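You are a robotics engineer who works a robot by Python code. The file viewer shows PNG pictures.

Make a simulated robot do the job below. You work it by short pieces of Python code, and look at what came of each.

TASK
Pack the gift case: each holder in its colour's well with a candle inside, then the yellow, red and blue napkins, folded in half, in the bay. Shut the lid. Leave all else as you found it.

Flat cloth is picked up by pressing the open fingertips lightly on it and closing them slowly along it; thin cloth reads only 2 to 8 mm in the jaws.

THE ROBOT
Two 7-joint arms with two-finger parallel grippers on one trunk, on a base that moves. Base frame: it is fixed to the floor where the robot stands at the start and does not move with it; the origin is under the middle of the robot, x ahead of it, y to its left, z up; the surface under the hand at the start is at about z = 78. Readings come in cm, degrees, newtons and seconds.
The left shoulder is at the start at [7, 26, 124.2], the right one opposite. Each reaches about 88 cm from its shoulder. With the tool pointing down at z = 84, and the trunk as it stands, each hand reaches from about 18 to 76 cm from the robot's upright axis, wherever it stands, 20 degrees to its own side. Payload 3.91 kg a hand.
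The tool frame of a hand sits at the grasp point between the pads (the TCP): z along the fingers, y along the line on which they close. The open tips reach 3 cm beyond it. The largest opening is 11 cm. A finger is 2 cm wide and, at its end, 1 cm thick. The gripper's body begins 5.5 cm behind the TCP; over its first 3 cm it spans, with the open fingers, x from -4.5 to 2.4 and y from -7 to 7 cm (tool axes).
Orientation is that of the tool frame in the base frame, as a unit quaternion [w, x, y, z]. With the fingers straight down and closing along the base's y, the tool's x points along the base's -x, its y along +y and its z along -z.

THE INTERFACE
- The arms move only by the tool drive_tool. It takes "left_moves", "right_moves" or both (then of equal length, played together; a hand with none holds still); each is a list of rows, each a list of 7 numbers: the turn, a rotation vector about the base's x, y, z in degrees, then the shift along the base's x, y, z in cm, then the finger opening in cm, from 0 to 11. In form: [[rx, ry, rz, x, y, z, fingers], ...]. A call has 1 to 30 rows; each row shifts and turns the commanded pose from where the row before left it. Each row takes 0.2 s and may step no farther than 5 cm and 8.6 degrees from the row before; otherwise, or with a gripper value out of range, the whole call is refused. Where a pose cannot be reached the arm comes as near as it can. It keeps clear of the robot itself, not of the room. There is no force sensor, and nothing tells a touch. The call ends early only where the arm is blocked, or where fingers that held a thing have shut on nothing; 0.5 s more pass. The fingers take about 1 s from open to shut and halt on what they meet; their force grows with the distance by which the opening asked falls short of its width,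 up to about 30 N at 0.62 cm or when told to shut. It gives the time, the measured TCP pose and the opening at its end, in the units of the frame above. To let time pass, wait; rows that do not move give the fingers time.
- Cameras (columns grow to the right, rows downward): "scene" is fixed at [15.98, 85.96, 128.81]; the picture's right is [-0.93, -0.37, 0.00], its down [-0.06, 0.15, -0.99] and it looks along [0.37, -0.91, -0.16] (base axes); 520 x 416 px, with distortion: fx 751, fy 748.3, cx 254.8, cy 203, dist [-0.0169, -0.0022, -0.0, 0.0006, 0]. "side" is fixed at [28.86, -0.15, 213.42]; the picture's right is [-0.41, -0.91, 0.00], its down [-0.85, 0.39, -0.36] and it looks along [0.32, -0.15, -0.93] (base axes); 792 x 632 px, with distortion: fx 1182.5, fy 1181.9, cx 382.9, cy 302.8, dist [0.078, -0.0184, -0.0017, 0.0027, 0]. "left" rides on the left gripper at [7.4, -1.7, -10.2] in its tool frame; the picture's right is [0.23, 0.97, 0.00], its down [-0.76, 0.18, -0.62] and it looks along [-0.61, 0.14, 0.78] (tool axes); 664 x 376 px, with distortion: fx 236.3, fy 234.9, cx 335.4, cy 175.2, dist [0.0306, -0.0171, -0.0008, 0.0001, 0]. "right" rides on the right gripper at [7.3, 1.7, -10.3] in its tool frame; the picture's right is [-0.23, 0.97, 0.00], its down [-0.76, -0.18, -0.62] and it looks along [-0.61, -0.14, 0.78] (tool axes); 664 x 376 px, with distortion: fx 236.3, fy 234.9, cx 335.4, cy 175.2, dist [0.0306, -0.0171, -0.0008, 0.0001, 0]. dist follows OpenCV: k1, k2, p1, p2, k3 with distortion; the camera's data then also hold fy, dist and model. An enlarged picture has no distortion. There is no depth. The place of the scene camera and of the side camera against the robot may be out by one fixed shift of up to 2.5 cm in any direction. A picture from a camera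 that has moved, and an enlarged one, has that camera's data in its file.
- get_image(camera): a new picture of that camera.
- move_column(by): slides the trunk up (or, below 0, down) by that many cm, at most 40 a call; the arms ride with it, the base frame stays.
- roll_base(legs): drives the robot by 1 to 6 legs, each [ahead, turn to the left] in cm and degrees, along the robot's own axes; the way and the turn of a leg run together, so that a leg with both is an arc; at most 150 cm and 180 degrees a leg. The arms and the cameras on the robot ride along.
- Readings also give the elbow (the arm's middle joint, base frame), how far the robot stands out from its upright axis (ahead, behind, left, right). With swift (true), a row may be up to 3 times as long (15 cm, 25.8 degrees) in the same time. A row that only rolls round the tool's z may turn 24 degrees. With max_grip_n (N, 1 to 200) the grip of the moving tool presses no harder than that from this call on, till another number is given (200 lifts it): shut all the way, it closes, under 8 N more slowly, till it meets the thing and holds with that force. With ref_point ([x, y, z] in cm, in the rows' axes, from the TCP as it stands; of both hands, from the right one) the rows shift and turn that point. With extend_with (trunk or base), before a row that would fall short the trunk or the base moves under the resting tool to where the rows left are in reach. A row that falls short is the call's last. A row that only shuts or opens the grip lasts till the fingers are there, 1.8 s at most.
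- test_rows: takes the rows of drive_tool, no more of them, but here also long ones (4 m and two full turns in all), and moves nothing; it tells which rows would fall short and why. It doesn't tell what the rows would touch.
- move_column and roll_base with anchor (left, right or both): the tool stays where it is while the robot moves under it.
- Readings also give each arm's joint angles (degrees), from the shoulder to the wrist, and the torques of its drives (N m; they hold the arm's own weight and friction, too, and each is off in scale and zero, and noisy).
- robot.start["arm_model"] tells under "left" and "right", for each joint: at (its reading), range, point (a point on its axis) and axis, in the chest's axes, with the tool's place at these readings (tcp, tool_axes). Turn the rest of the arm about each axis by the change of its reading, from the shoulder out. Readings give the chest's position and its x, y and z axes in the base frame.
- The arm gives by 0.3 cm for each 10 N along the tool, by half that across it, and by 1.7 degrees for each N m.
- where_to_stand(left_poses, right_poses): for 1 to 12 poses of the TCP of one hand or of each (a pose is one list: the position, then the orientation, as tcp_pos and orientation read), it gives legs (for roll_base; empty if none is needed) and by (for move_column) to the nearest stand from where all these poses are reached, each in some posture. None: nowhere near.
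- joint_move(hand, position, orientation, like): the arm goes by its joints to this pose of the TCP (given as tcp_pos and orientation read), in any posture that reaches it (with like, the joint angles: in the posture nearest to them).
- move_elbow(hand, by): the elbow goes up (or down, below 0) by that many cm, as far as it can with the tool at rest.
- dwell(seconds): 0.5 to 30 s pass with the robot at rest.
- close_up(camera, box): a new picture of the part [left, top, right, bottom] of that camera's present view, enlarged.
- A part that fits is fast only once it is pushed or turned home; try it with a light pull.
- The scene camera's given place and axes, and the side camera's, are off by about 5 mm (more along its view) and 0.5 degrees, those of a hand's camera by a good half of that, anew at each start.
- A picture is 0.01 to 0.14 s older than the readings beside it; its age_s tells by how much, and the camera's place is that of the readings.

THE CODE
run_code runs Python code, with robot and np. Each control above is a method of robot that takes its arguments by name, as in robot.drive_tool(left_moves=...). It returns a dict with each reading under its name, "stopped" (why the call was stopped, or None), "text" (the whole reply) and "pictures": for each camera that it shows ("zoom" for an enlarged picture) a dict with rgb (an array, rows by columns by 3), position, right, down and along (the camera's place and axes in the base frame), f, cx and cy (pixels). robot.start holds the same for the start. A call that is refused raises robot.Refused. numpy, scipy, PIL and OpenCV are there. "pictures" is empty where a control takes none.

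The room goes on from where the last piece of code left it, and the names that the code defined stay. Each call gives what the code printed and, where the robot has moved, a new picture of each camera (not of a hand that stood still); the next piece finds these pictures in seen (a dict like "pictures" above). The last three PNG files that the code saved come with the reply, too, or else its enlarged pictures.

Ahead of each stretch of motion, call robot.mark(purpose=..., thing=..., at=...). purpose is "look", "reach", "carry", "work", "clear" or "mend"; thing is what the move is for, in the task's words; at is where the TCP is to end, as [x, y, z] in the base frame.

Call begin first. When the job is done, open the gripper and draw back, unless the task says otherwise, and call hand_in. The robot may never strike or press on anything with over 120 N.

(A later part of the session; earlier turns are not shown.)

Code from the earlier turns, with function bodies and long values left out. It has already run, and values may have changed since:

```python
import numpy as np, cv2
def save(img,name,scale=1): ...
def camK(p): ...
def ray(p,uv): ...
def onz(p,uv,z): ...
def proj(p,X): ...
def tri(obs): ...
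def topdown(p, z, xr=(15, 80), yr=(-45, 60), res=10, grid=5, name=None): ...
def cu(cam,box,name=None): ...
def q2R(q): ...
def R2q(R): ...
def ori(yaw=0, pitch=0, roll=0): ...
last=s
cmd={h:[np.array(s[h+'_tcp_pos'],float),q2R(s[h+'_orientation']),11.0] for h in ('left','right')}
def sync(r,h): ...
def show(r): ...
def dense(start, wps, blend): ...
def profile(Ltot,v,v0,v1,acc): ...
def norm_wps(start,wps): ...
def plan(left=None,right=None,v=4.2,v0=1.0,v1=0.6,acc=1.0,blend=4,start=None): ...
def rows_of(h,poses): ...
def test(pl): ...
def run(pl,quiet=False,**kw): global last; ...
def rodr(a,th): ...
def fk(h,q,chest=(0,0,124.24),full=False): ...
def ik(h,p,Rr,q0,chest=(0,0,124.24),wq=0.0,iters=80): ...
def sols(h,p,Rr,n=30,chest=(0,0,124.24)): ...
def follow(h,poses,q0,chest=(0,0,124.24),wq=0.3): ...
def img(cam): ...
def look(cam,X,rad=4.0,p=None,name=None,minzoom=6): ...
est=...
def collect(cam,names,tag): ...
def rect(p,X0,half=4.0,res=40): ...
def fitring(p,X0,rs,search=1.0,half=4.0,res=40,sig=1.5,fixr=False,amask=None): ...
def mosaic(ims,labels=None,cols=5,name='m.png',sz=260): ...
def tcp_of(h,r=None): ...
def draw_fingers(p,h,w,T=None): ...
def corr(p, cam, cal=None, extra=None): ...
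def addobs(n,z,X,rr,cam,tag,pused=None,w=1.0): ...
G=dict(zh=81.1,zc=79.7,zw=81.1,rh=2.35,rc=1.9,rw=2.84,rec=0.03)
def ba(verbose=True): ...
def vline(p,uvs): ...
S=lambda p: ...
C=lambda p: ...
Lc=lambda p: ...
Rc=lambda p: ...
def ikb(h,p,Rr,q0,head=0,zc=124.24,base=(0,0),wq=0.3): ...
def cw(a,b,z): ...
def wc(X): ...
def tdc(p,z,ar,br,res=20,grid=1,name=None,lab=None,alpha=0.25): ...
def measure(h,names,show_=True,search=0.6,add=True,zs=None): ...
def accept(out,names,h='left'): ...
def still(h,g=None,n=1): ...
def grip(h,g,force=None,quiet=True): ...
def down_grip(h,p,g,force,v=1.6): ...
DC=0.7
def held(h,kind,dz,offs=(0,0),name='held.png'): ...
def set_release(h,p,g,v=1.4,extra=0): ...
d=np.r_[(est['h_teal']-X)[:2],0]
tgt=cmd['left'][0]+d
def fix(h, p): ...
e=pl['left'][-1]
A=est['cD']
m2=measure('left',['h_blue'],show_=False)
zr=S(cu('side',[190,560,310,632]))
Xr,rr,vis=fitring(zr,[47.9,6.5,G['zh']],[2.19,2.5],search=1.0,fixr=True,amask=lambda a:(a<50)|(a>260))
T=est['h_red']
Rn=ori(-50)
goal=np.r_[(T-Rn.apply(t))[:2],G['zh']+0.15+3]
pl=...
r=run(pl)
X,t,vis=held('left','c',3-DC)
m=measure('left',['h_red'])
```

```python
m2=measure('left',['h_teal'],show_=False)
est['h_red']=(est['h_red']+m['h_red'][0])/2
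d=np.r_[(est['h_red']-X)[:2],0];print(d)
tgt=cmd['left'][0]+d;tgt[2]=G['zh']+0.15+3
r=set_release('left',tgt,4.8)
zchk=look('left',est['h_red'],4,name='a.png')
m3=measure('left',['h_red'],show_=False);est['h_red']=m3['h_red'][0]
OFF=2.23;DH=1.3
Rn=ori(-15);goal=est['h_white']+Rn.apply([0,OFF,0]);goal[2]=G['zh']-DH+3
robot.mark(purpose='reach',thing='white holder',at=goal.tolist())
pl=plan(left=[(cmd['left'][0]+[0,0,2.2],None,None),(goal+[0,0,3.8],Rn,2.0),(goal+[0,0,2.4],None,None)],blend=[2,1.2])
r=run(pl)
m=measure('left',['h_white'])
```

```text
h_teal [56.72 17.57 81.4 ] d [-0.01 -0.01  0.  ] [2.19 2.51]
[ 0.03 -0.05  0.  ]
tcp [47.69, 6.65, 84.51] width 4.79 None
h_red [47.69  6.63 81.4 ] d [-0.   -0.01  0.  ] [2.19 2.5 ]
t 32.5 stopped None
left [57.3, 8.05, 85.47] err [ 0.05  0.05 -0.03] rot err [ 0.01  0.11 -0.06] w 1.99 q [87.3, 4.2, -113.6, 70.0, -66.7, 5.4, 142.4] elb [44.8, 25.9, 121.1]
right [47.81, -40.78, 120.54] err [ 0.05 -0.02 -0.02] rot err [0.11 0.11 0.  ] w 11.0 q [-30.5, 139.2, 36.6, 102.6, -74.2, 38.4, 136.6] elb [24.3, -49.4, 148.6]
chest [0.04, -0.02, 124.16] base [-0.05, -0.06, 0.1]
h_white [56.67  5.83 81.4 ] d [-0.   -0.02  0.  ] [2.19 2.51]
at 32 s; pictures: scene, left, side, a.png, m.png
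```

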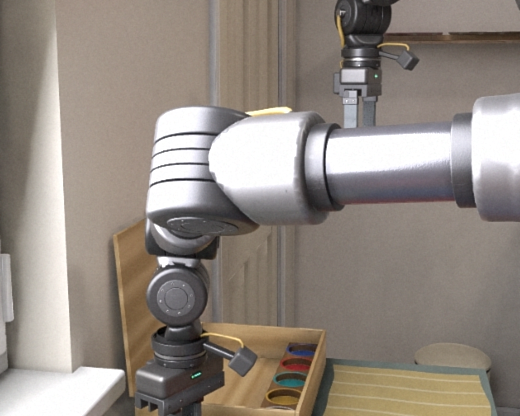

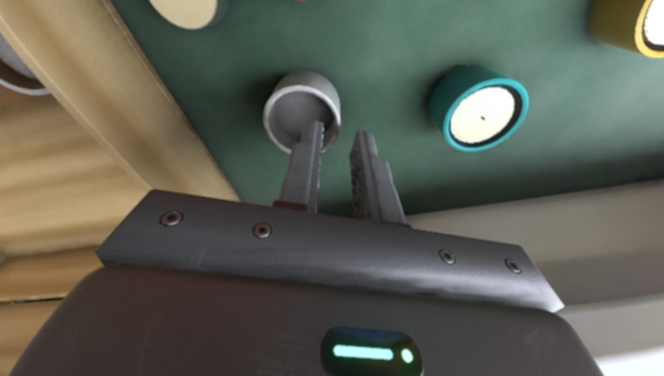

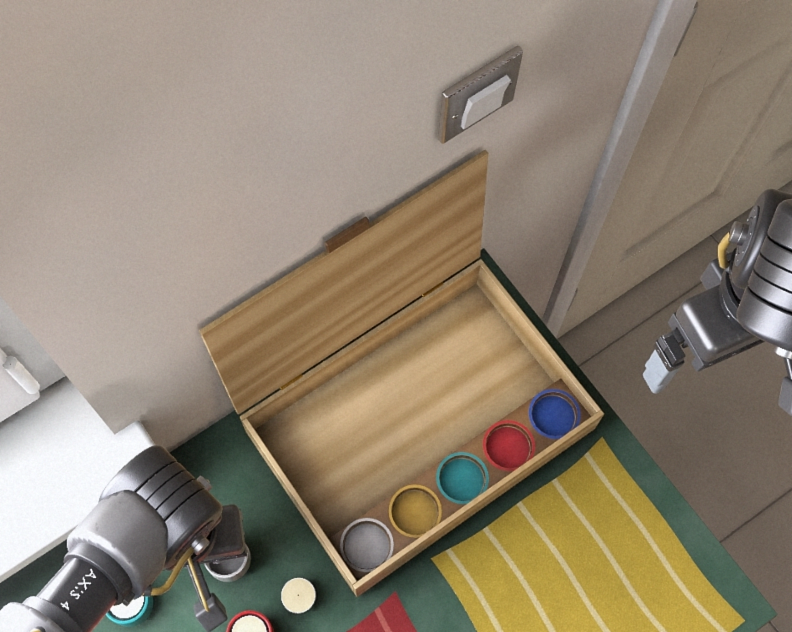

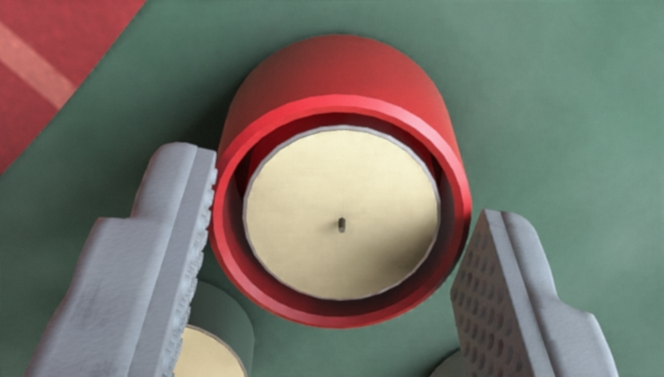

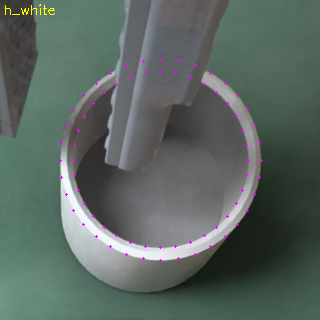

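```python
goal=m['h_white'][0]+cmd['left'][1].apply([0,OFF,0]);goal[2]=G['zh']-DH+3
r=down_grip('left',fix('left',goal),0,15)
X,t,vis=held('left','h',3-DH,(0,-OFF),name='a.png')
assert 0.2<r['left_gripper_width']<0.9
HH=3.25
Rn=ori(-70);T=est['w_white']
goal=T-Rn.apply(t);goal[2]=80.75+HH-DH+3
robot.mark(purpose='carry',thing='white holder',at=goal.tolist())
pl=plan(left=[(cmd['left'][0]+[-0.5,0,9],None,None),(goal+[0,0,6.8],Rn,None),(goal+[0,0,4.4],None,None)],blend=[3,2])
tt=robot.test_rows(left_moves=rows_of('left',pl['left']))['text'];print(tt)
assert 'every row' in tt
r=run(pl)
X,t,vis=held('left','h',3-DH,(0,-OFF));m=measure('left',['w_white'])
```

```text
tcp [57.26, 8.0, 83.12] width 0.5 None
held in tool [-0.   -2.18  1.7 ] world [56.7   5.9  81.42] r [2.19 2.51]
every row is in reach
t 38.1 stopped None
left [53.1, -8.1, 90.11] err [0.03 0.   0.01] rot err [0.07 0.09 0.11] w 0.5 q [95.1, -18.6, -120.9, 62.0, -62.8, 19.2, 103.9] elb [42.0, 11.4, 125.5]
right [47.81, -40.79, 120.53] err [ 0.05 -0.03 -0.03] rot err [0.11 0.11 0.  ] w 11.0 q [-30.3, 139.4, 36.5, 102.4, -74.4, 38.7, 136.4] elb [24.2, -49.3, 148.5]
chest [0.04, -0.03, 123.94] base [-0.05, -0.06, 0.1]
held in tool [-0.   -2.21  1.7 ] world [51.03 -8.86 88.41] r [2.19 2.51]
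w_white [51.03 -8.92 81.93] d [-0.   -0.08  0.  ] [2.67 2.99]
at 38 s; pictures: scene, left, side, a.png, held.png, m.png
```

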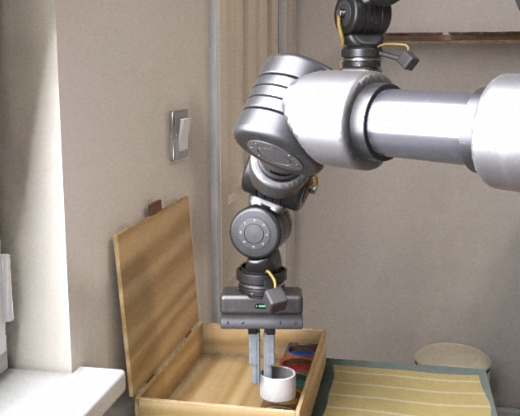

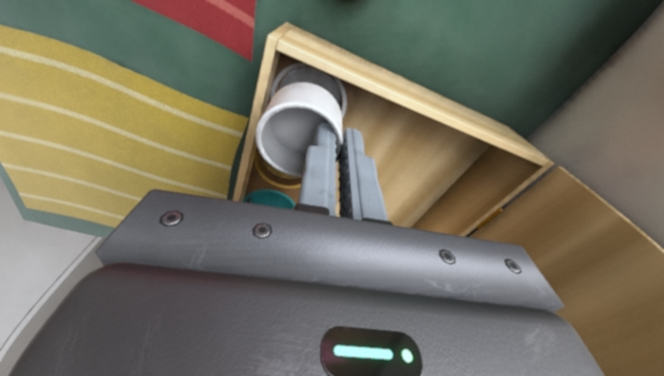

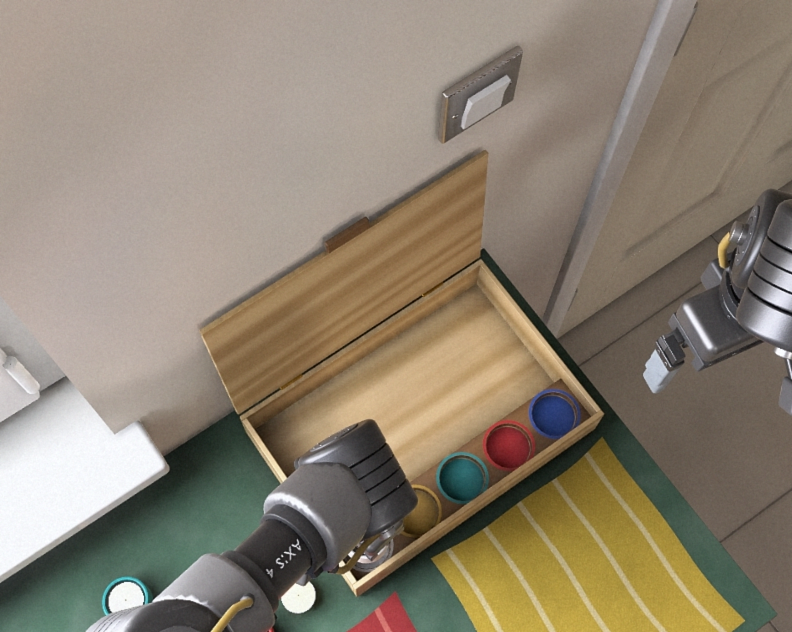

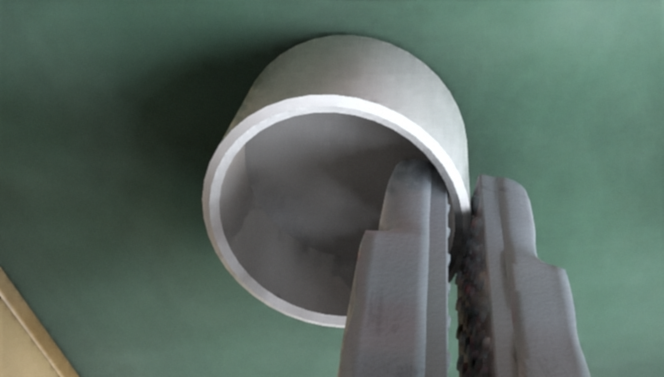

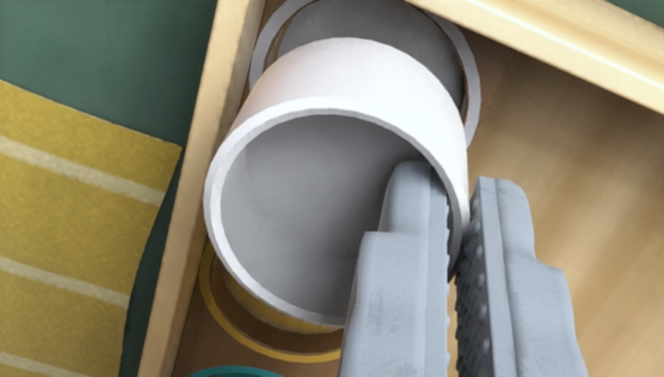

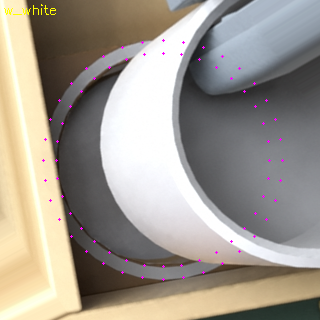

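```python
d=np.r_[((est['w_white']+m['w_white'][0])/2-X)[:2],0];print(d)
tgt=cmd['left'][0]+d;tgt[2]=80.77+HH-DH+3
r=set_release('left',tgt,1.7,v=1.6)
est['hw_white']=np.r_[est['w_white'][:2],84.0]
m=measure('left',['hw_white'],search=0.3)
save(m['hw_white'][2]['rgb'],'a.png')
```

```text
[ 0.   -0.03  0.  ]
tcp [53.08, -8.12, 85.69] width 1.71 None
hw_white [51.09 -9.   84.  ] d [ 0.06 -0.15  0.  ] [2.25 2.57]
at 40 s; pictures: scene, left, side, m.png, a.png
```

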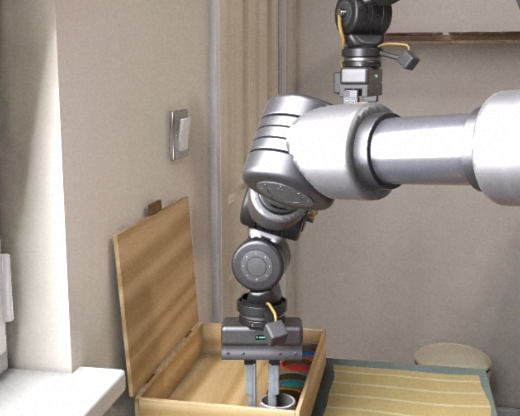

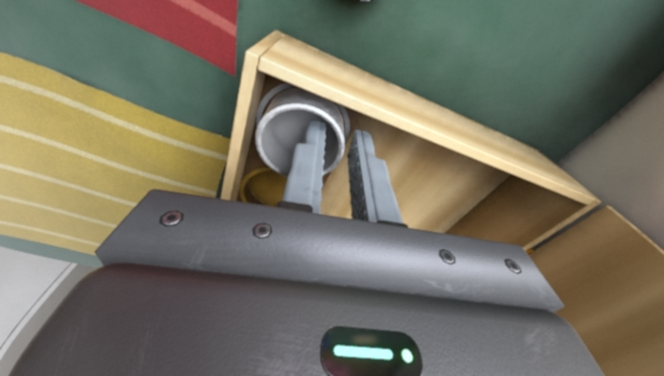

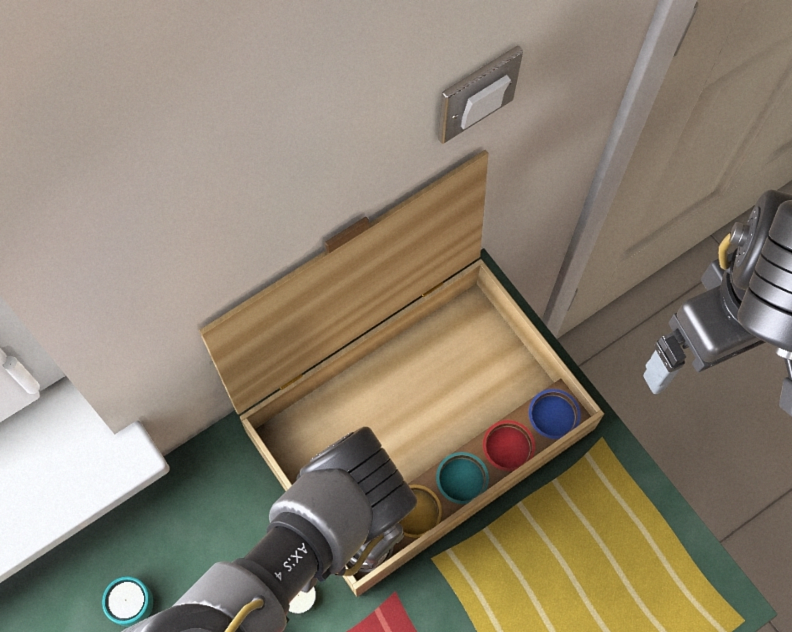

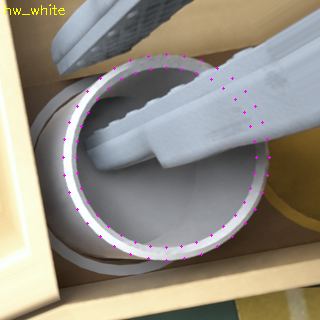

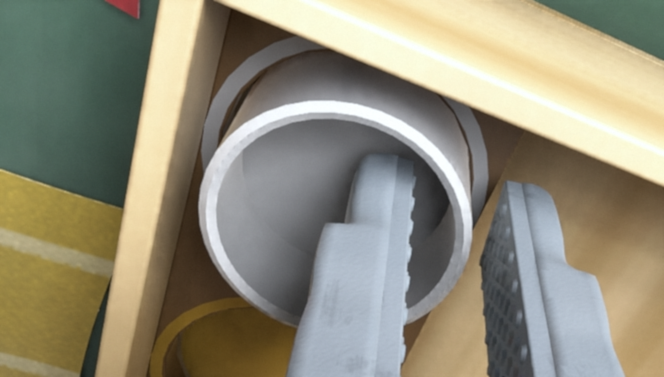

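```python
A=est['cE'];Rn=ori(-45)
robot.mark(purpose='reach',thing='candle',at=[*A[:2],82.2])
pl=plan(left=[(cmd['left'][0]+[0,0,4.8],None,1.7),([A[0],A[1]-1,88.5],Rn,5.4),([A[0],A[1],84.5],None,None)],blend=[2,2.5])
r=run(pl)
m=measure('left',['cE'],show_=False)
zz=look('side',cw(0,13.2,84.3),4.5,name='a.png')
X,rr,vis=fitring(S(zz),cw(0,13.2,84.28),[2.19,2.5],search=0.4);print(wc(X),rr);save(vis,'b.png')
```

```text
t 42.8 stopped None
left [47.72, 17.01, 84.44] err [ 0.04  0.03 -0.06] rot err [-0.06  0.15 -0.18] w 5.4 q [88.9, 21.3, -117.7, 102.4, -62.5, -6.6, 124.6] elb [43.2, 37.2, 122.09]
right [47.79, -40.76, 120.54] err [ 0.03  0.   -0.02] rot err [0.11 0.11 0.  ] w 11.0 q [-30.7, 139.0, 36.9, 102.7, -74.4, 38.2, 136.6] elb [24.3, -49.4, 148.6]
chest [0.02, -0.01, 124.24] base [-0.05, -0.06, 0.1]
cE [47.73 16.98 79.92] d [ 0.05 -0.    0.  ] [1.86]
[ 0.03 13.31 84.28] [2.19 2.5 ]
at 43 s; pictures: scene, left, side, a.png, b.png
```

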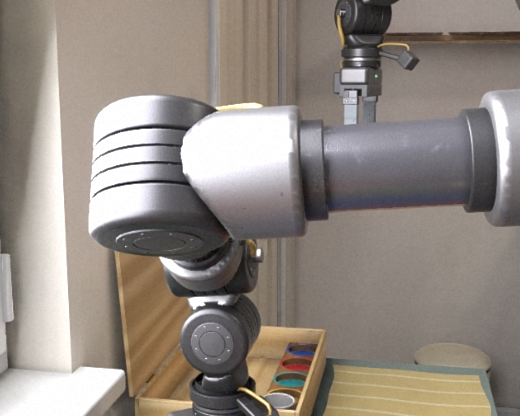

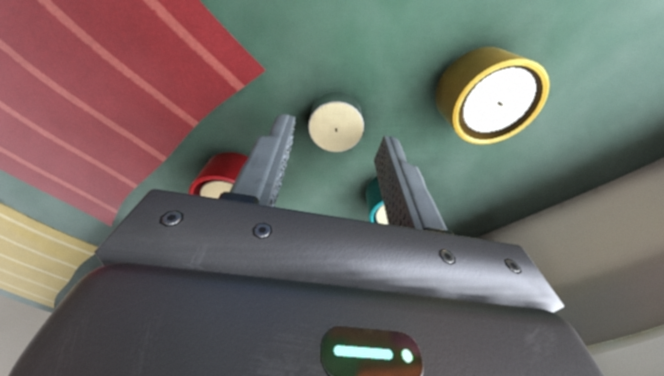

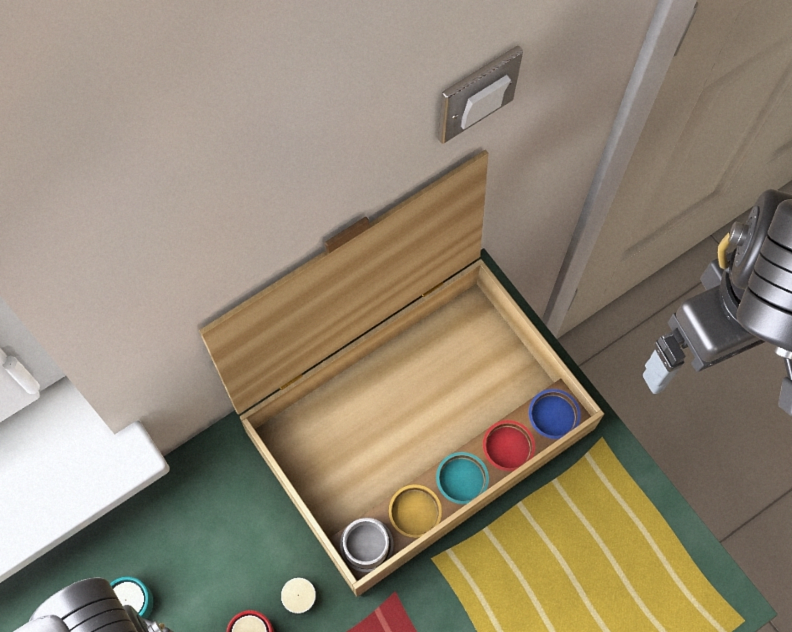

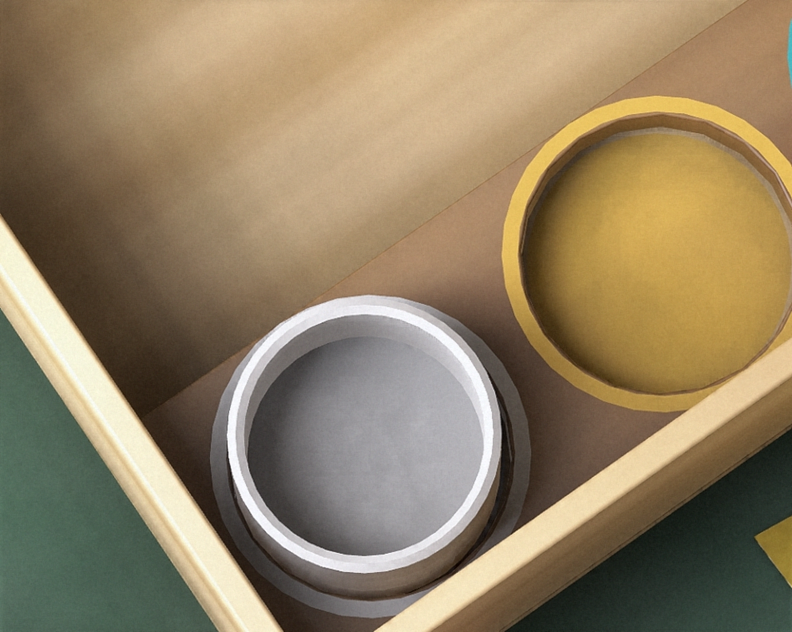

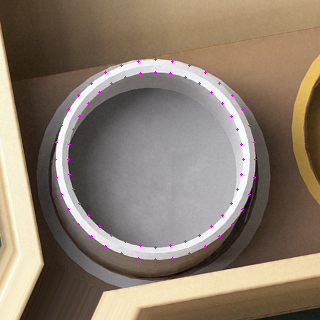

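```python
est['hw_white']=np.r_[((X+est['w_white'])/2)[:2],84.28]
r=down_grip('left',fix('left',np.r_[m['cE'][0][:2],G['zc']-DC+3]),0,12)
assert 3.3<r['left_gripper_width']<4.1
X,t,vis=held('left','c',3-DC,name=None)
T=est['hw_white'];Rn=ori(-35)
goal=np.r_[(T-Rn.apply(t))[:2],87.65]
robot.mark(purpose='carry',thing='candle',at=goal.tolist())
pl=plan(left=[(cmd['left'][0]+[0,0,6.5],None,None),(goal+[-0.3,2,3.2],Rn,None),(goal+[0,0,1.6],None,None)],blend=[3,2])
r=run(pl)
X,t,vis=held('left','c',3-DC);m=measure('left',['hw_white'],search=0.3)
```

```text
tcp [47.7, 16.93, 82.23] width 3.7 None
held in tool [0.05 0.01 2.3 ] world [47.67 16.97 79.93] r [1.86]
t 48.0 stopped None
left [51.06, -8.8, 89.21] err [-0.02  0.04 -0.04] rot err [ 0.07 -0.14 -0.17] w 3.7 q [89.7, -17.3, -111.7, 62.7, -70.5, 9.3, 136.5] elb [42.3, 12.0, 123.0]
right [47.79, -40.79, 120.54] err [ 0.03 -0.03 -0.02] rot err [0. 0. 0.] w 11.0 q [-30.7, 139.0, 36.9, 102.8, -74.3, 38.1, 136.7] elb [24.3, -49.4, 148.7]
chest [0.02, -0.03, 124.34] base [-0.05, -0.06, 0.1]
held in tool [0.09 0.02 2.3 ] world [51.01 -8.73 86.91] r [1.85]
hw_white [51.06 -8.81 84.28] d [ 0.01 -0.    0.  ] [2.2  2.52]
at 48 s; pictures: scene, left, side, held.png, m.png
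```

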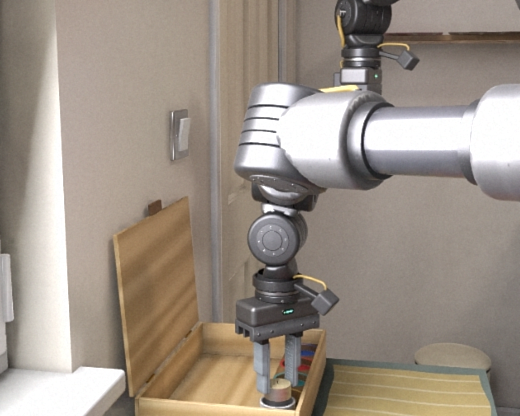

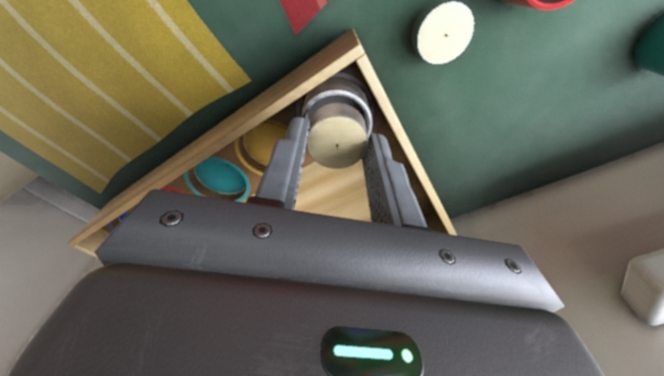

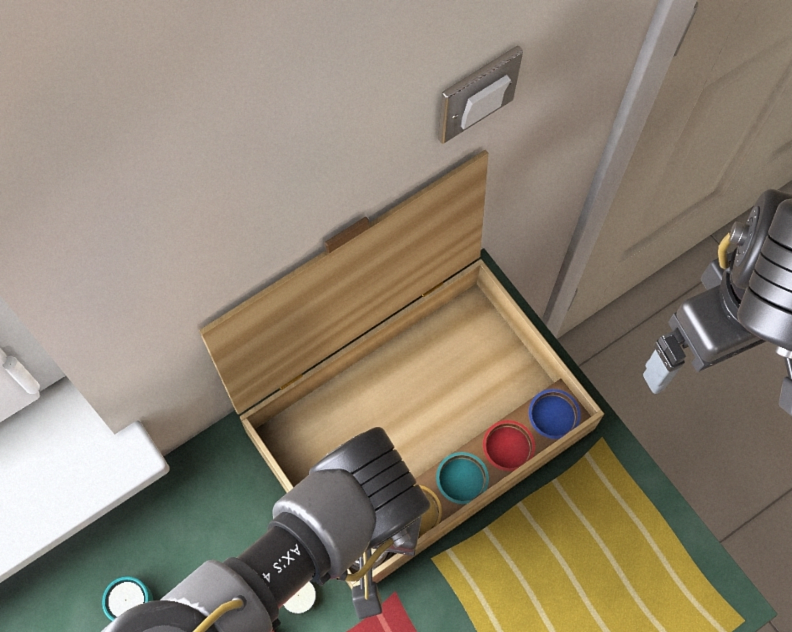

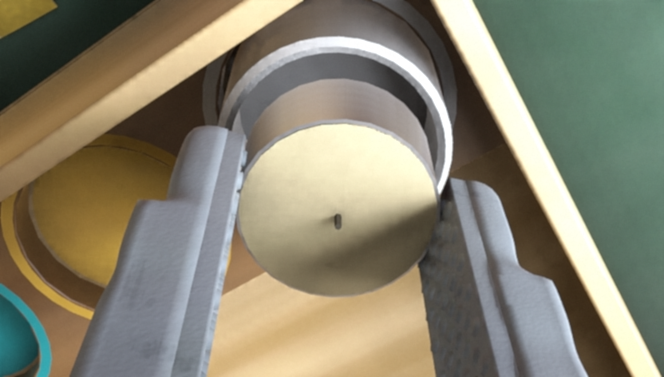

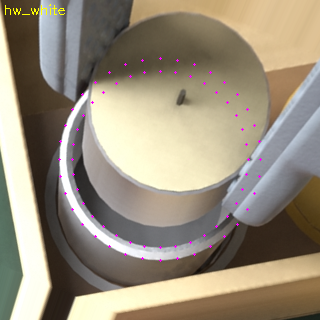

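```python
d=np.r_[(est['hw_white']-X)[:2],0]*0.7;print(d)
tgt=cmd['left'][0]+d;tgt[2]=87.65
r=set_release('left',tgt,4.5)
zchk=look('left',est['hw_white'],4,name='a.png')
Rn=ori(-15);goal=est['h_blue']+Rn.apply([0,OFF,0]);goal[2]=G['zh']-DH+3
robot.mark(purpose='reach',thing='blue holder',at=goal.tolist())
pl=plan(left=[(cmd['left'][0]+[0,0,2.6],None,None),(goal+[0.3,-2,5],Rn,2.0),(goal+[0,0,2.4],None,None)],blend=[2,2])
r=run(pl)
m=measure('left',['h_blue'])
```

```text
[ 0.03 -0.05  0.  ]
tcp [51.15, -8.86, 87.62] width 4.48 None
t 53.1 stopped None
left [42.63, 42.25, 85.46] err [ 0.04  0.06 -0.04] rot err [0.13 0.1  0.07] w 2.18 q [90.8, 59.6, -118.9, 109.5, -63.2, -8.7, 122.8] elb [28.5, 57.3, 123.0]
right [47.77, -40.75, 120.57] err [0.01 0.01 0.01] rot err [0. 0. 0.] w 11.0 q [-30.6, 139.1, 36.8, 102.6, -74.4, 38.3, 136.6] elb [24.3, -49.4, 148.6]
chest [0.01, 0.01, 124.17] base [-0.05, -0.06, 0.1]
h_blue [42.01 40.03 81.4 ] d [-0.01 -0.    0.  ] [2.19 2.5 ]
at 53 s; pictures: scene, left, side, a.png, m.png
```

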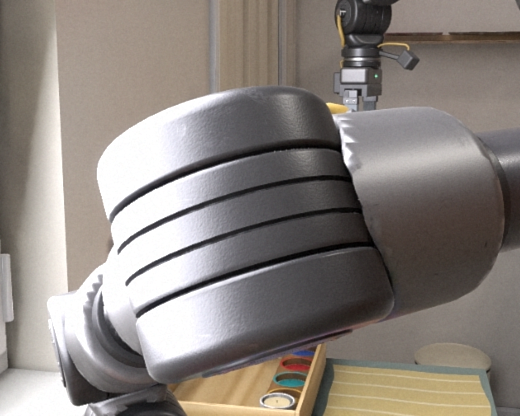

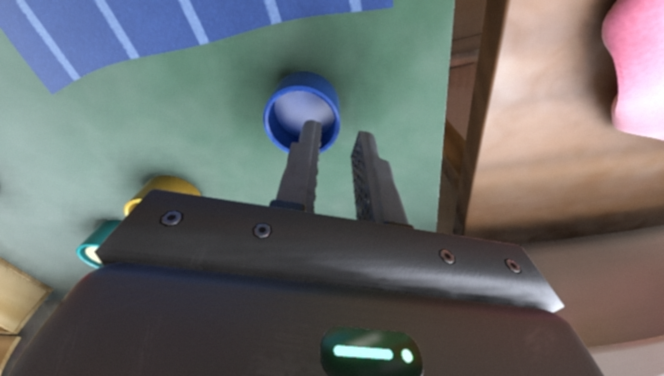

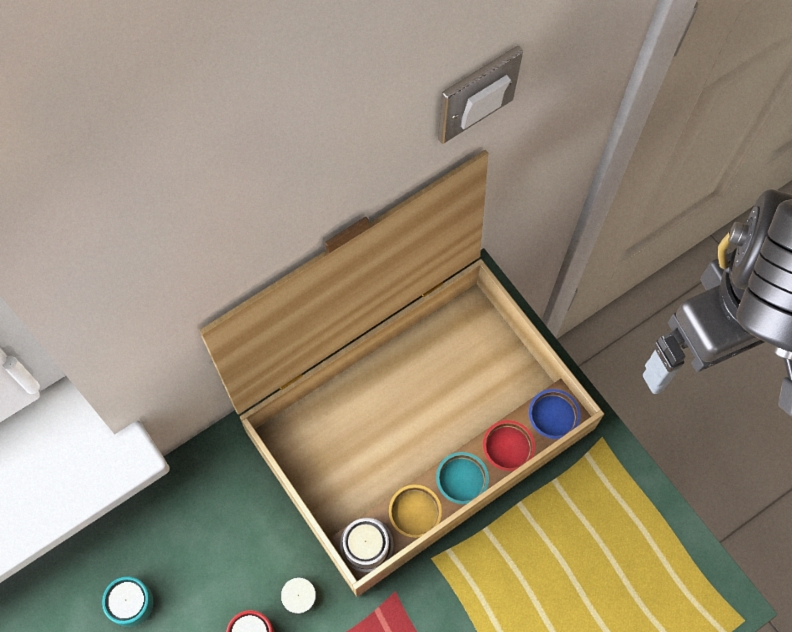

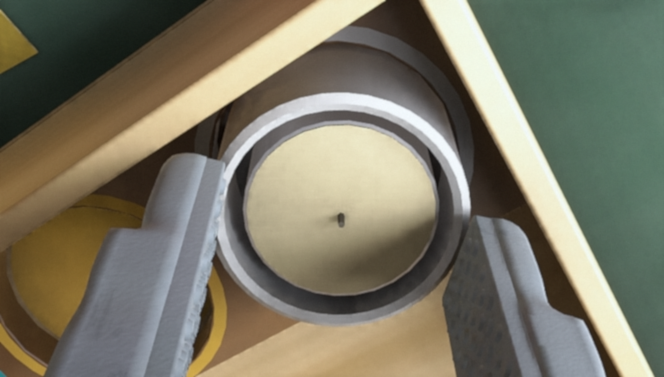

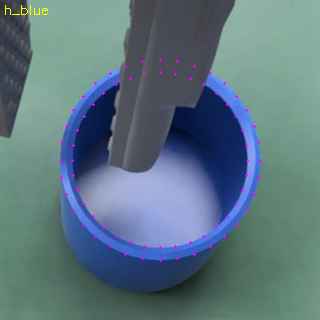

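```python
nb1=Lc(cu('left',[10,50,130,118]));nb1b=Lc(img('left'))
goal=m['h_blue'][0]+cmd['left'][1].apply([0,OFF,0]);goal[2]=G['zh']-DH+3
r=down_grip('left',fix('left',goal),0,15)
X,t,vis=held('left','h',3-DH,(0,-OFF),name=None)
assert 0.2<r['left_gripper_width']<0.9
ZW=84.28
T=est['w_blue'];Rn=ori(-50)
goal=T-Rn.apply([0,-2.21,0]);goal[2]=ZW-DH+3
robot.mark(purpose='carry',thing='blue holder',at=goal.tolist())
pl=plan(left=[(cmd['left'][0]+[0,0,8],None,None),([55,13,93],ori(-8),None)],blend=[4])
r=run(pl)
r=robot.roll_base(legs=[[0,-41]]);last=r
print(r['text'])
for h in('left','right'):sync(r,h)
```

```text
tcp [42.6, 42.13, 83.05] width 0.5 None
held in tool [-0.05 -2.18  1.7 ] world [42.08 40.02 81.35] r [2.2  2.51]
t 58.2 stopped None
left [55.04, 12.96, 92.93] err [ 0.04 -0.04 -0.07] rot err [-0.01 -0.11 -0.14] w 0.5 q [94.9, 14.9, -108.9, 88.0, -72.4, 5.2, 155.1] elb [44.3, 32.9, 126.3]
right [47.81, -40.8, 120.5] err [ 0.05 -0.04 -0.06] rot err [0.11 0.11 0.  ] w 11.0 q [-30.6, 139.1, 36.8, 102.6, -74.4, 38.3, 136.6] elb [24.3, -49.4, 148.6]
chest [0.05, -0.04, 124.17] base [-0.05, -0.06, 0.1]
time: 61.0
left_tcp_pos: [49.6, -27.07, 92.95]
left_orientation: [0.002, 0.423, 0.906, -0.001]
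left_gripper_width: 0.5
left_joint angles: [94.8, 14.9, -108.8, 88.0, -72.5, 5.1, 155.0]
left_joint torques: [22.59, 0.11, 5.37, -0.93, 0.01, -0.01, 0.13]
left_elbow: [55.0, -5.0, 126.3]
right_tcp_pos: [8.33, -62.27, 120.52]
right_orientation: [0.0, 0.358, 0.934, 0.001]
right_gripper_width: 11.0
right_joint angles: [-30.5, 139.1, 36.8, 102.7, -74.4, 38.3, 136.6]
right_joint torques: [14.93, 10.94, 7.85, -5.57, 0.07, -0.05, 0.0]
right_elbow: [-14.9, -53.0, 148.6]
trunk travel left (down, up): [-75.2, 18.8]
robot x, y, heading: [0.05, -0.08, -41.8]
stands out: [60.0, 28.0, 40.0, 58.0]
chest position: [-0.03, -0.06, 124.17]
chest axes: [[0.7448, -0.6673, 0.0], [0.6673, 0.7448, 0.0006], [-0.0004, -0.0005, 1.0]]
at 61 s; pictures: scene, right, left, side, 176_zoom.png, 180_zoom.png
```

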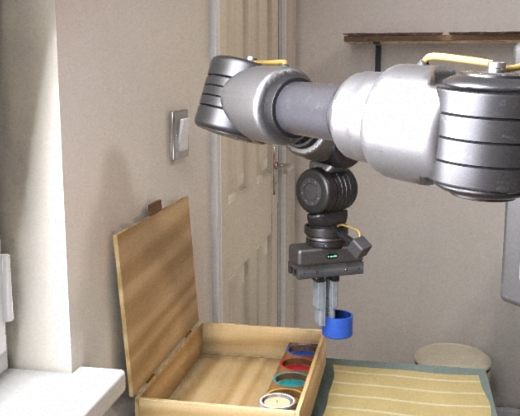

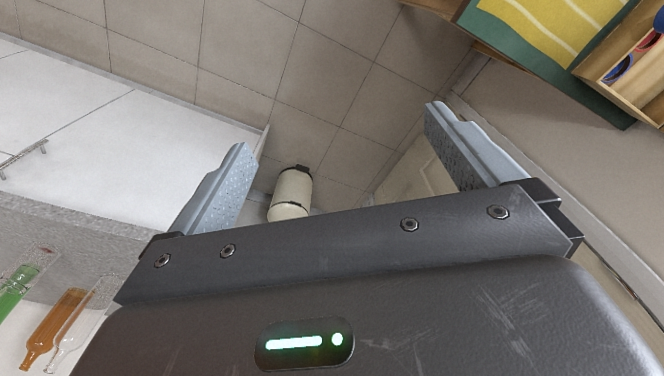

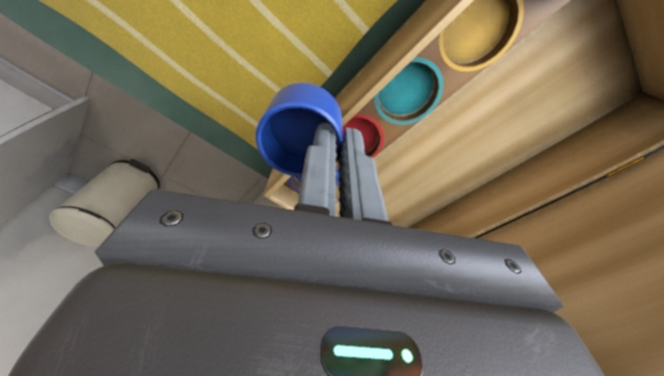

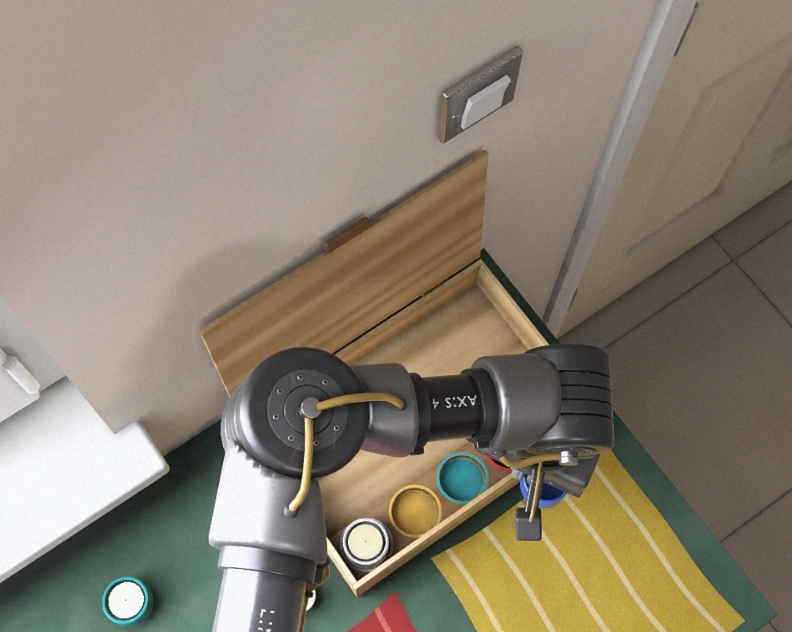

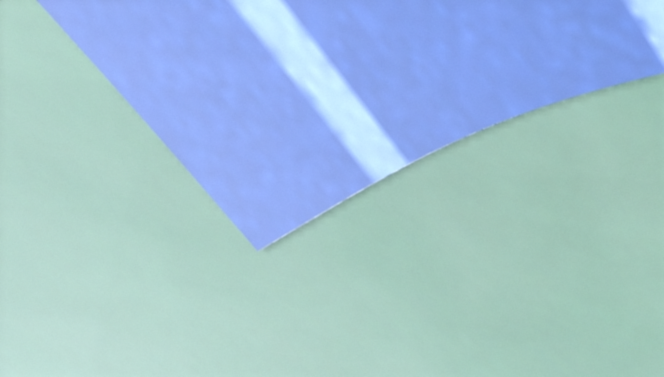

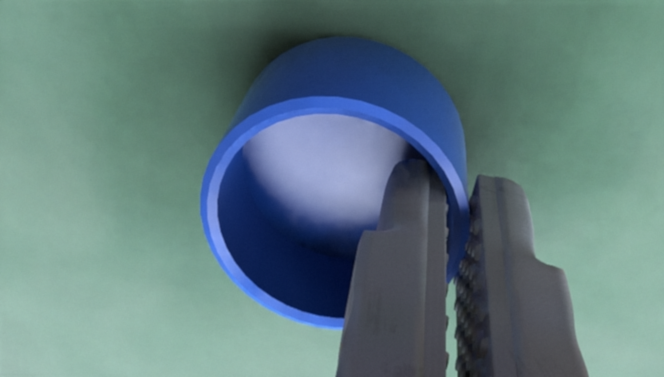

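```python
pR=Rc(img('right'));print('counter foot',onz(pR,[(270,128),(100,75)],0),'counter top edge',onz(pR,[(0,192),(160,240)],90))
m=measure('left',['w_teal','w_yellow'],show_=False)
ny1=Lc(img('left'))
X,t,vis=held('left','h',3-DH,(0,-OFF),name=None)
Rn=cmd['left'][1];Rn=ori(-50)
goal=est['w_blue']-Rn.apply(t);goal[2]=ZW-DH+3
pl=plan(left=[(goal+[-1,1,6],Rn,None),(goal+[0,0,4.2],None,None)],blend=[2])
tt=robot.test_rows(left_moves=rows_of('left',pl['left']+plan(left=[(goal,None,None)],start={'left':pl['left'][-1]})['left']))['text'];print(tt)
assert 'every row' in tt
r=run(pl)
X,t,vis=held('left','h',3-DH,(0,-OFF));m=measure('left',['w_blue','w_red'])
```

```text
counter foot [[  11.02 -133.83    0.  ]
 [ -74.36 -156.67    0.  ]] counter top edge [[ -38.62 -132.1    90.  ]
 [  -3.55 -129.62   90.  ]]
w_teal [ 53.41 -21.92  81.93] d [ 0.02 -0.08  0.  ] [2.67 2.99]
w_yellow [ 52.19 -15.39  81.93] d [-0.01 -0.03  0.  ] [2.65 3.  ]
held in tool [-0.04 -2.22  1.7 ] world [ 47.93 -28.53  91.25] r [2.2  2.52]
every row is in reach
t 62.6 stopped None
left [57.49, -33.35, 90.23] err [0.07 0.03 0.05] rot err [-0.15 -0.06  0.1 ] w 0.5 q [90.9, 2.8, -116.7, 49.4, -69.5, 17.5, 131.5] elb [50.2, -11.3, 123.4]
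right [8.4, -62.25, 120.53] err [0.07 0.02 0.01] rot err [-0.04 -0.11  0.11] w 11.0 q [-30.5, 139.1, 36.8, 102.7, -74.4, 38.3, 136.6] elb [-14.8, -53.0, 148.6]
chest [0.01, -0.04, 124.17] base [0.05, -0.08, -41.7]
held in tool [-0.02 -2.22  1.7 ] world [ 55.81 -34.8   88.53] r [2.2  2.51]
w_blue [ 55.75 -34.95  81.93] d [ 0.01 -0.11  0.  ] [2.68 3.  ]
w_red [ 54.56 -28.39  81.93] d [-0.   -0.05  0.  ] [2.62 2.99]
at 63 s; pictures: scene, left, side, held.png, m.png
```

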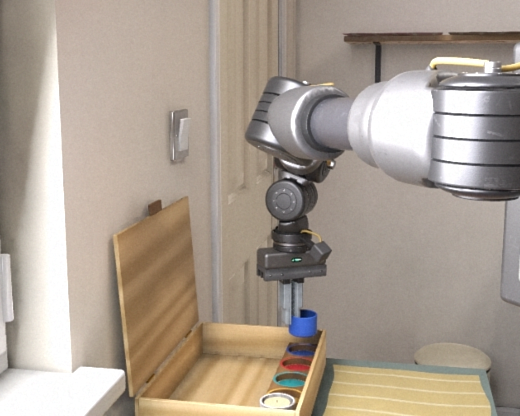

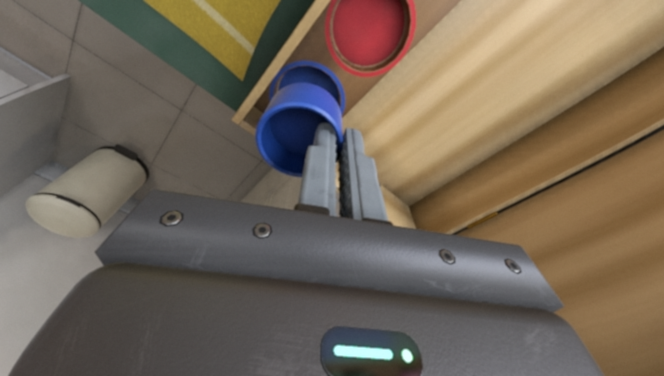

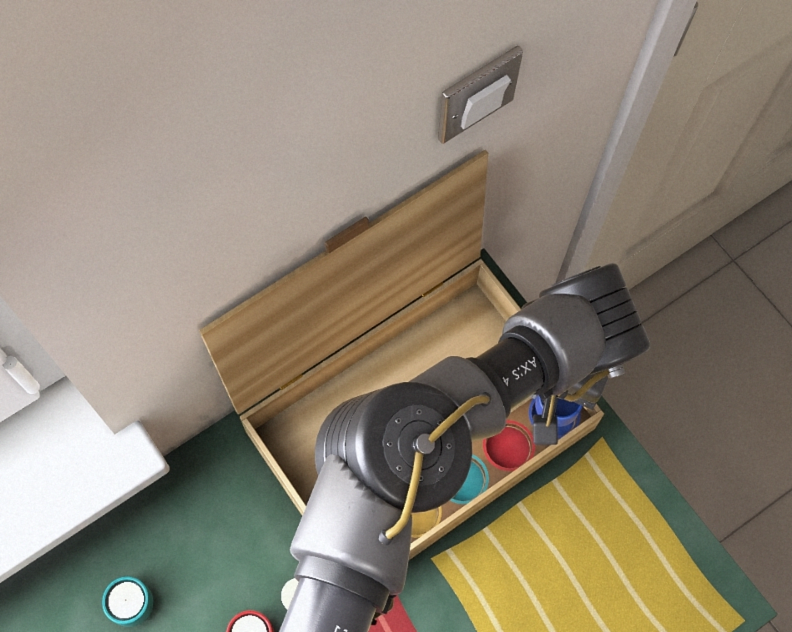

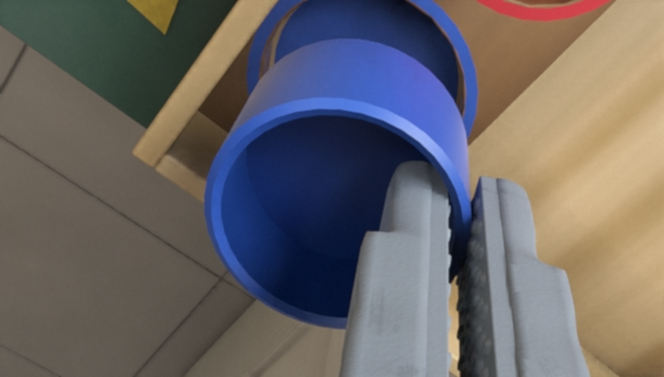

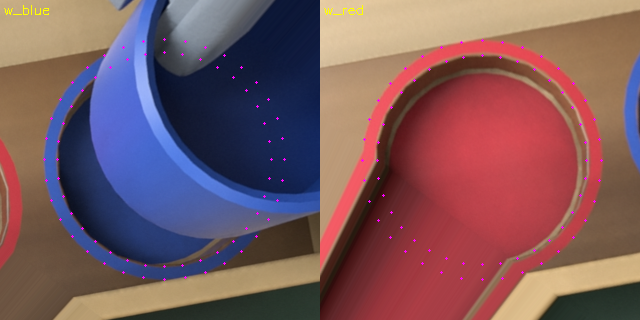

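```python
for n in('w_blue','w_red','w_teal','w_yellow'): est[n]=est[n]+[0,-0.05,0]
d=np.r_[(est['w_blue']+[0,-0.02,0]-X)[:2],0];print(d)
tgt=cmd['left'][0]+d;tgt[2]=ZW-DH+3-0.08
pl=plan(left=[(tgt+[0,0,2.2],None,None),(tgt,None,None)],v=1.6,v0=0.8,v1=0.3,acc=0.5,blend=1)
e=pl['left'][-1];pl['left']+=[e,(e[0],e[1],1.7)]
r=run(pl)
est['hw_blue']=np.r_[est['w_blue'][:2],ZW]
m=measure('left',['hw_blue'],search=0.3,show_=False);save(m['hw_blue'][2]['rgb'],'a.png')
A=est['cC'];Rn=ori(-80)
pl=plan(left=[(cmd['left'][0]+[0,0,4.8],None,1.7),([A[0]+0.3,A[1]-1,90.3],Rn,5.4),([A[0],A[1],84.5],None,None)],blend=[2,2.5])
tt=robot.test_rows(left_moves=rows_of('left',pl['left']))['text'];print(tt)
if 'every row' in tt and abs(m['hw_blue'][1][1]-2.51)<0.05:
    est['hw_blue']=m['hw_blue'][0]
    robot.mark(purpose='reach',thing='candle',at=[*A[:2],82.2])
    r=run(pl)
    m=measure('left',['cC'])
```

```text
[-0.06 -0.12  0.  ]
t 64.3 stopped None
left [57.44, -33.45, 85.86] err [ 0.08  0.05 -0.04] rot err [0.05 0.1  0.1 ] w 1.71 q [86.0, 0.4, -118.7, 42.9, -66.7, 17.7, 129.1] elb [49.0, -12.2, 120.1]
right [8.4, -62.25, 120.52] err [0.07 0.02 0.  ] rot err [ 0.   -0.    0.11] w 11.0 q [-30.5, 139.1, 36.8, 102.7, -74.4, 38.3, 136.6] elb [-14.8, -53.0, 148.6]
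chest [0.02, -0.05, 124.17] base [0.05, -0.08, -41.7]
hw_blue [ 55.76 -34.9   84.28] d [ 0.01 -0.01  0.  ] [2.19 2.51]
every row is in reach
t 67.4 stopped None
left [49.55, 0.38, 84.48] err [ 0.08  0.15 -0.02] rot err [0.21 0.42 0.23] w 5.24 q [87.5, 51.5, -120.3, 125.7, -63.8, -19.0, 122.1] elb [60.3, 18.5, 121.5]
right [8.4, -62.2, 120.56] err [0.07 0.07 0.04] rot err [-0.15 -0.07  0.11] w 11.0 q [-30.5, 139.1, 36.8, 102.7, -74.4, 38.3, 136.6] elb [-14.9, -53.0, 148.6]
chest [0.02, 0.01, 124.18] base [0.05, -0.08, -41.7]
cC [49.43  0.18 79.92] d [-0.04 -0.05  0.  ] [1.89]
at 67 s; pictures: scene, left, side, a.png, m.png
```

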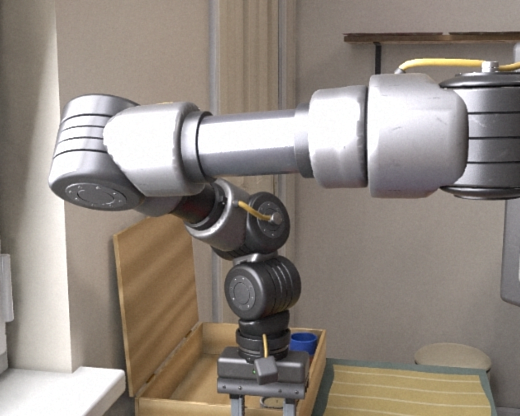

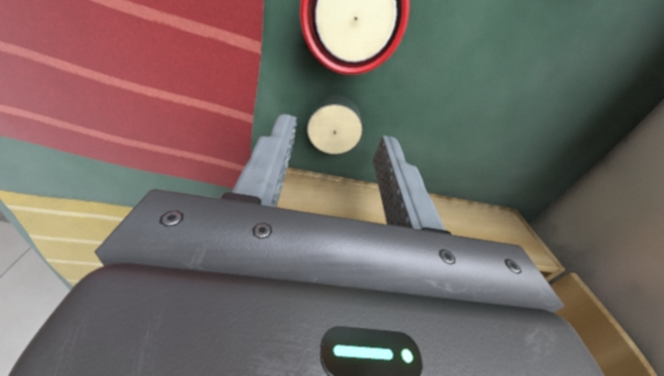

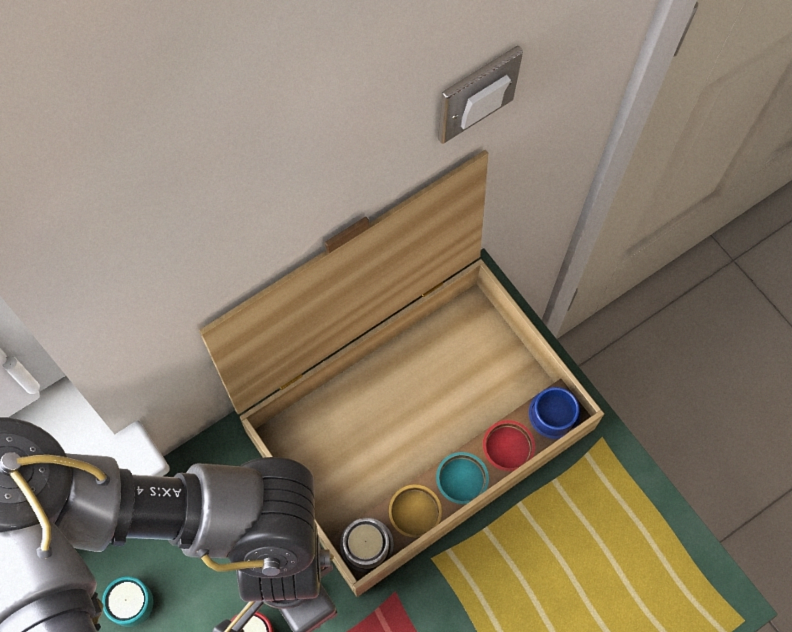

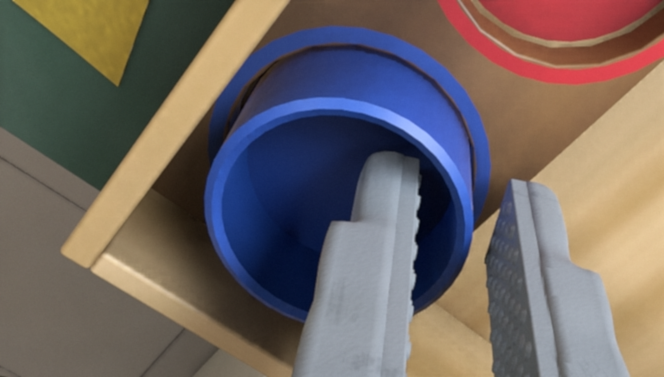

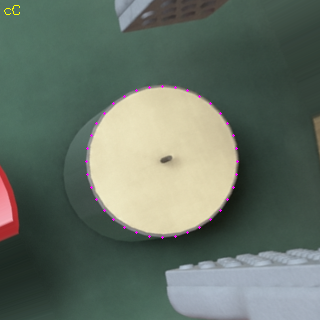

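```python
r=down_grip('left',fix('left',np.r_[49.44,0.22,G['zc']-DC+3]),0,12)
assert 3.3<r['left_gripper_width']<4.1
X,t,vis=held('left','c',3-DC,name=None)
T=est['hw_blue'];Rn=ori(-110)
goal=np.r_[(T-Rn.apply(t*[0.5,0,1]))[:2],87.65]
robot.mark(purpose='carry',thing='candle',at=goal.tolist())
pl=plan(left=[(cmd['left'][0]+[0,0,8.8],None,None),(goal+[-0.3,2,3.3],Rn,None),(goal+[0,0,1.6],None,None)],blend=[3,2])
tt=robot.test_rows(left_moves=rows_of('left',pl['left']))['text'];print(tt)
assert 'every row' in tt
r=run(pl)
X,t,vis=held('left','c',3-DC);m=measure('left',['hw_blue'],search=0.3)
```

```text
tcp [49.44, 0.11, 82.21] width 3.7 None
held in tool [-0.02 -0.02  2.3 ] world [49.4   0.1  79.91] r [1.86]
every row is in reach
t 72.9 stopped None
left [55.8, -34.88, 89.17] err [ 0.04  0.01 -0.08] rot err [0.19 0.13 0.21] w 3.7 q [91.3, -1.3, -123.7, 48.3, -64.5, 22.8, 76.4] elb [48.5, -13.1, 123.4]
right [8.38, -62.28, 120.52] err [ 0.05 -0.01  0.  ] rot err [-0.04 -0.11  0.11] w 11.0 q [-30.6, 139.0, 36.8, 102.8, -74.3, 38.1, 136.8] elb [-14.9, -53.0, 148.7]
chest [-0.01, -0.07, 124.29] base [0.05, -0.08, -41.7]
held in tool [-0.03 -0.06  2.3 ] world [ 55.73 -34.88  86.87] r [1.86]
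hw_blue [ 55.67 -34.81  84.28] d [-0.09  0.09  0.  ] [2.22 2.42]
at 73 s; pictures: scene, left, side, held.png, m.png
```

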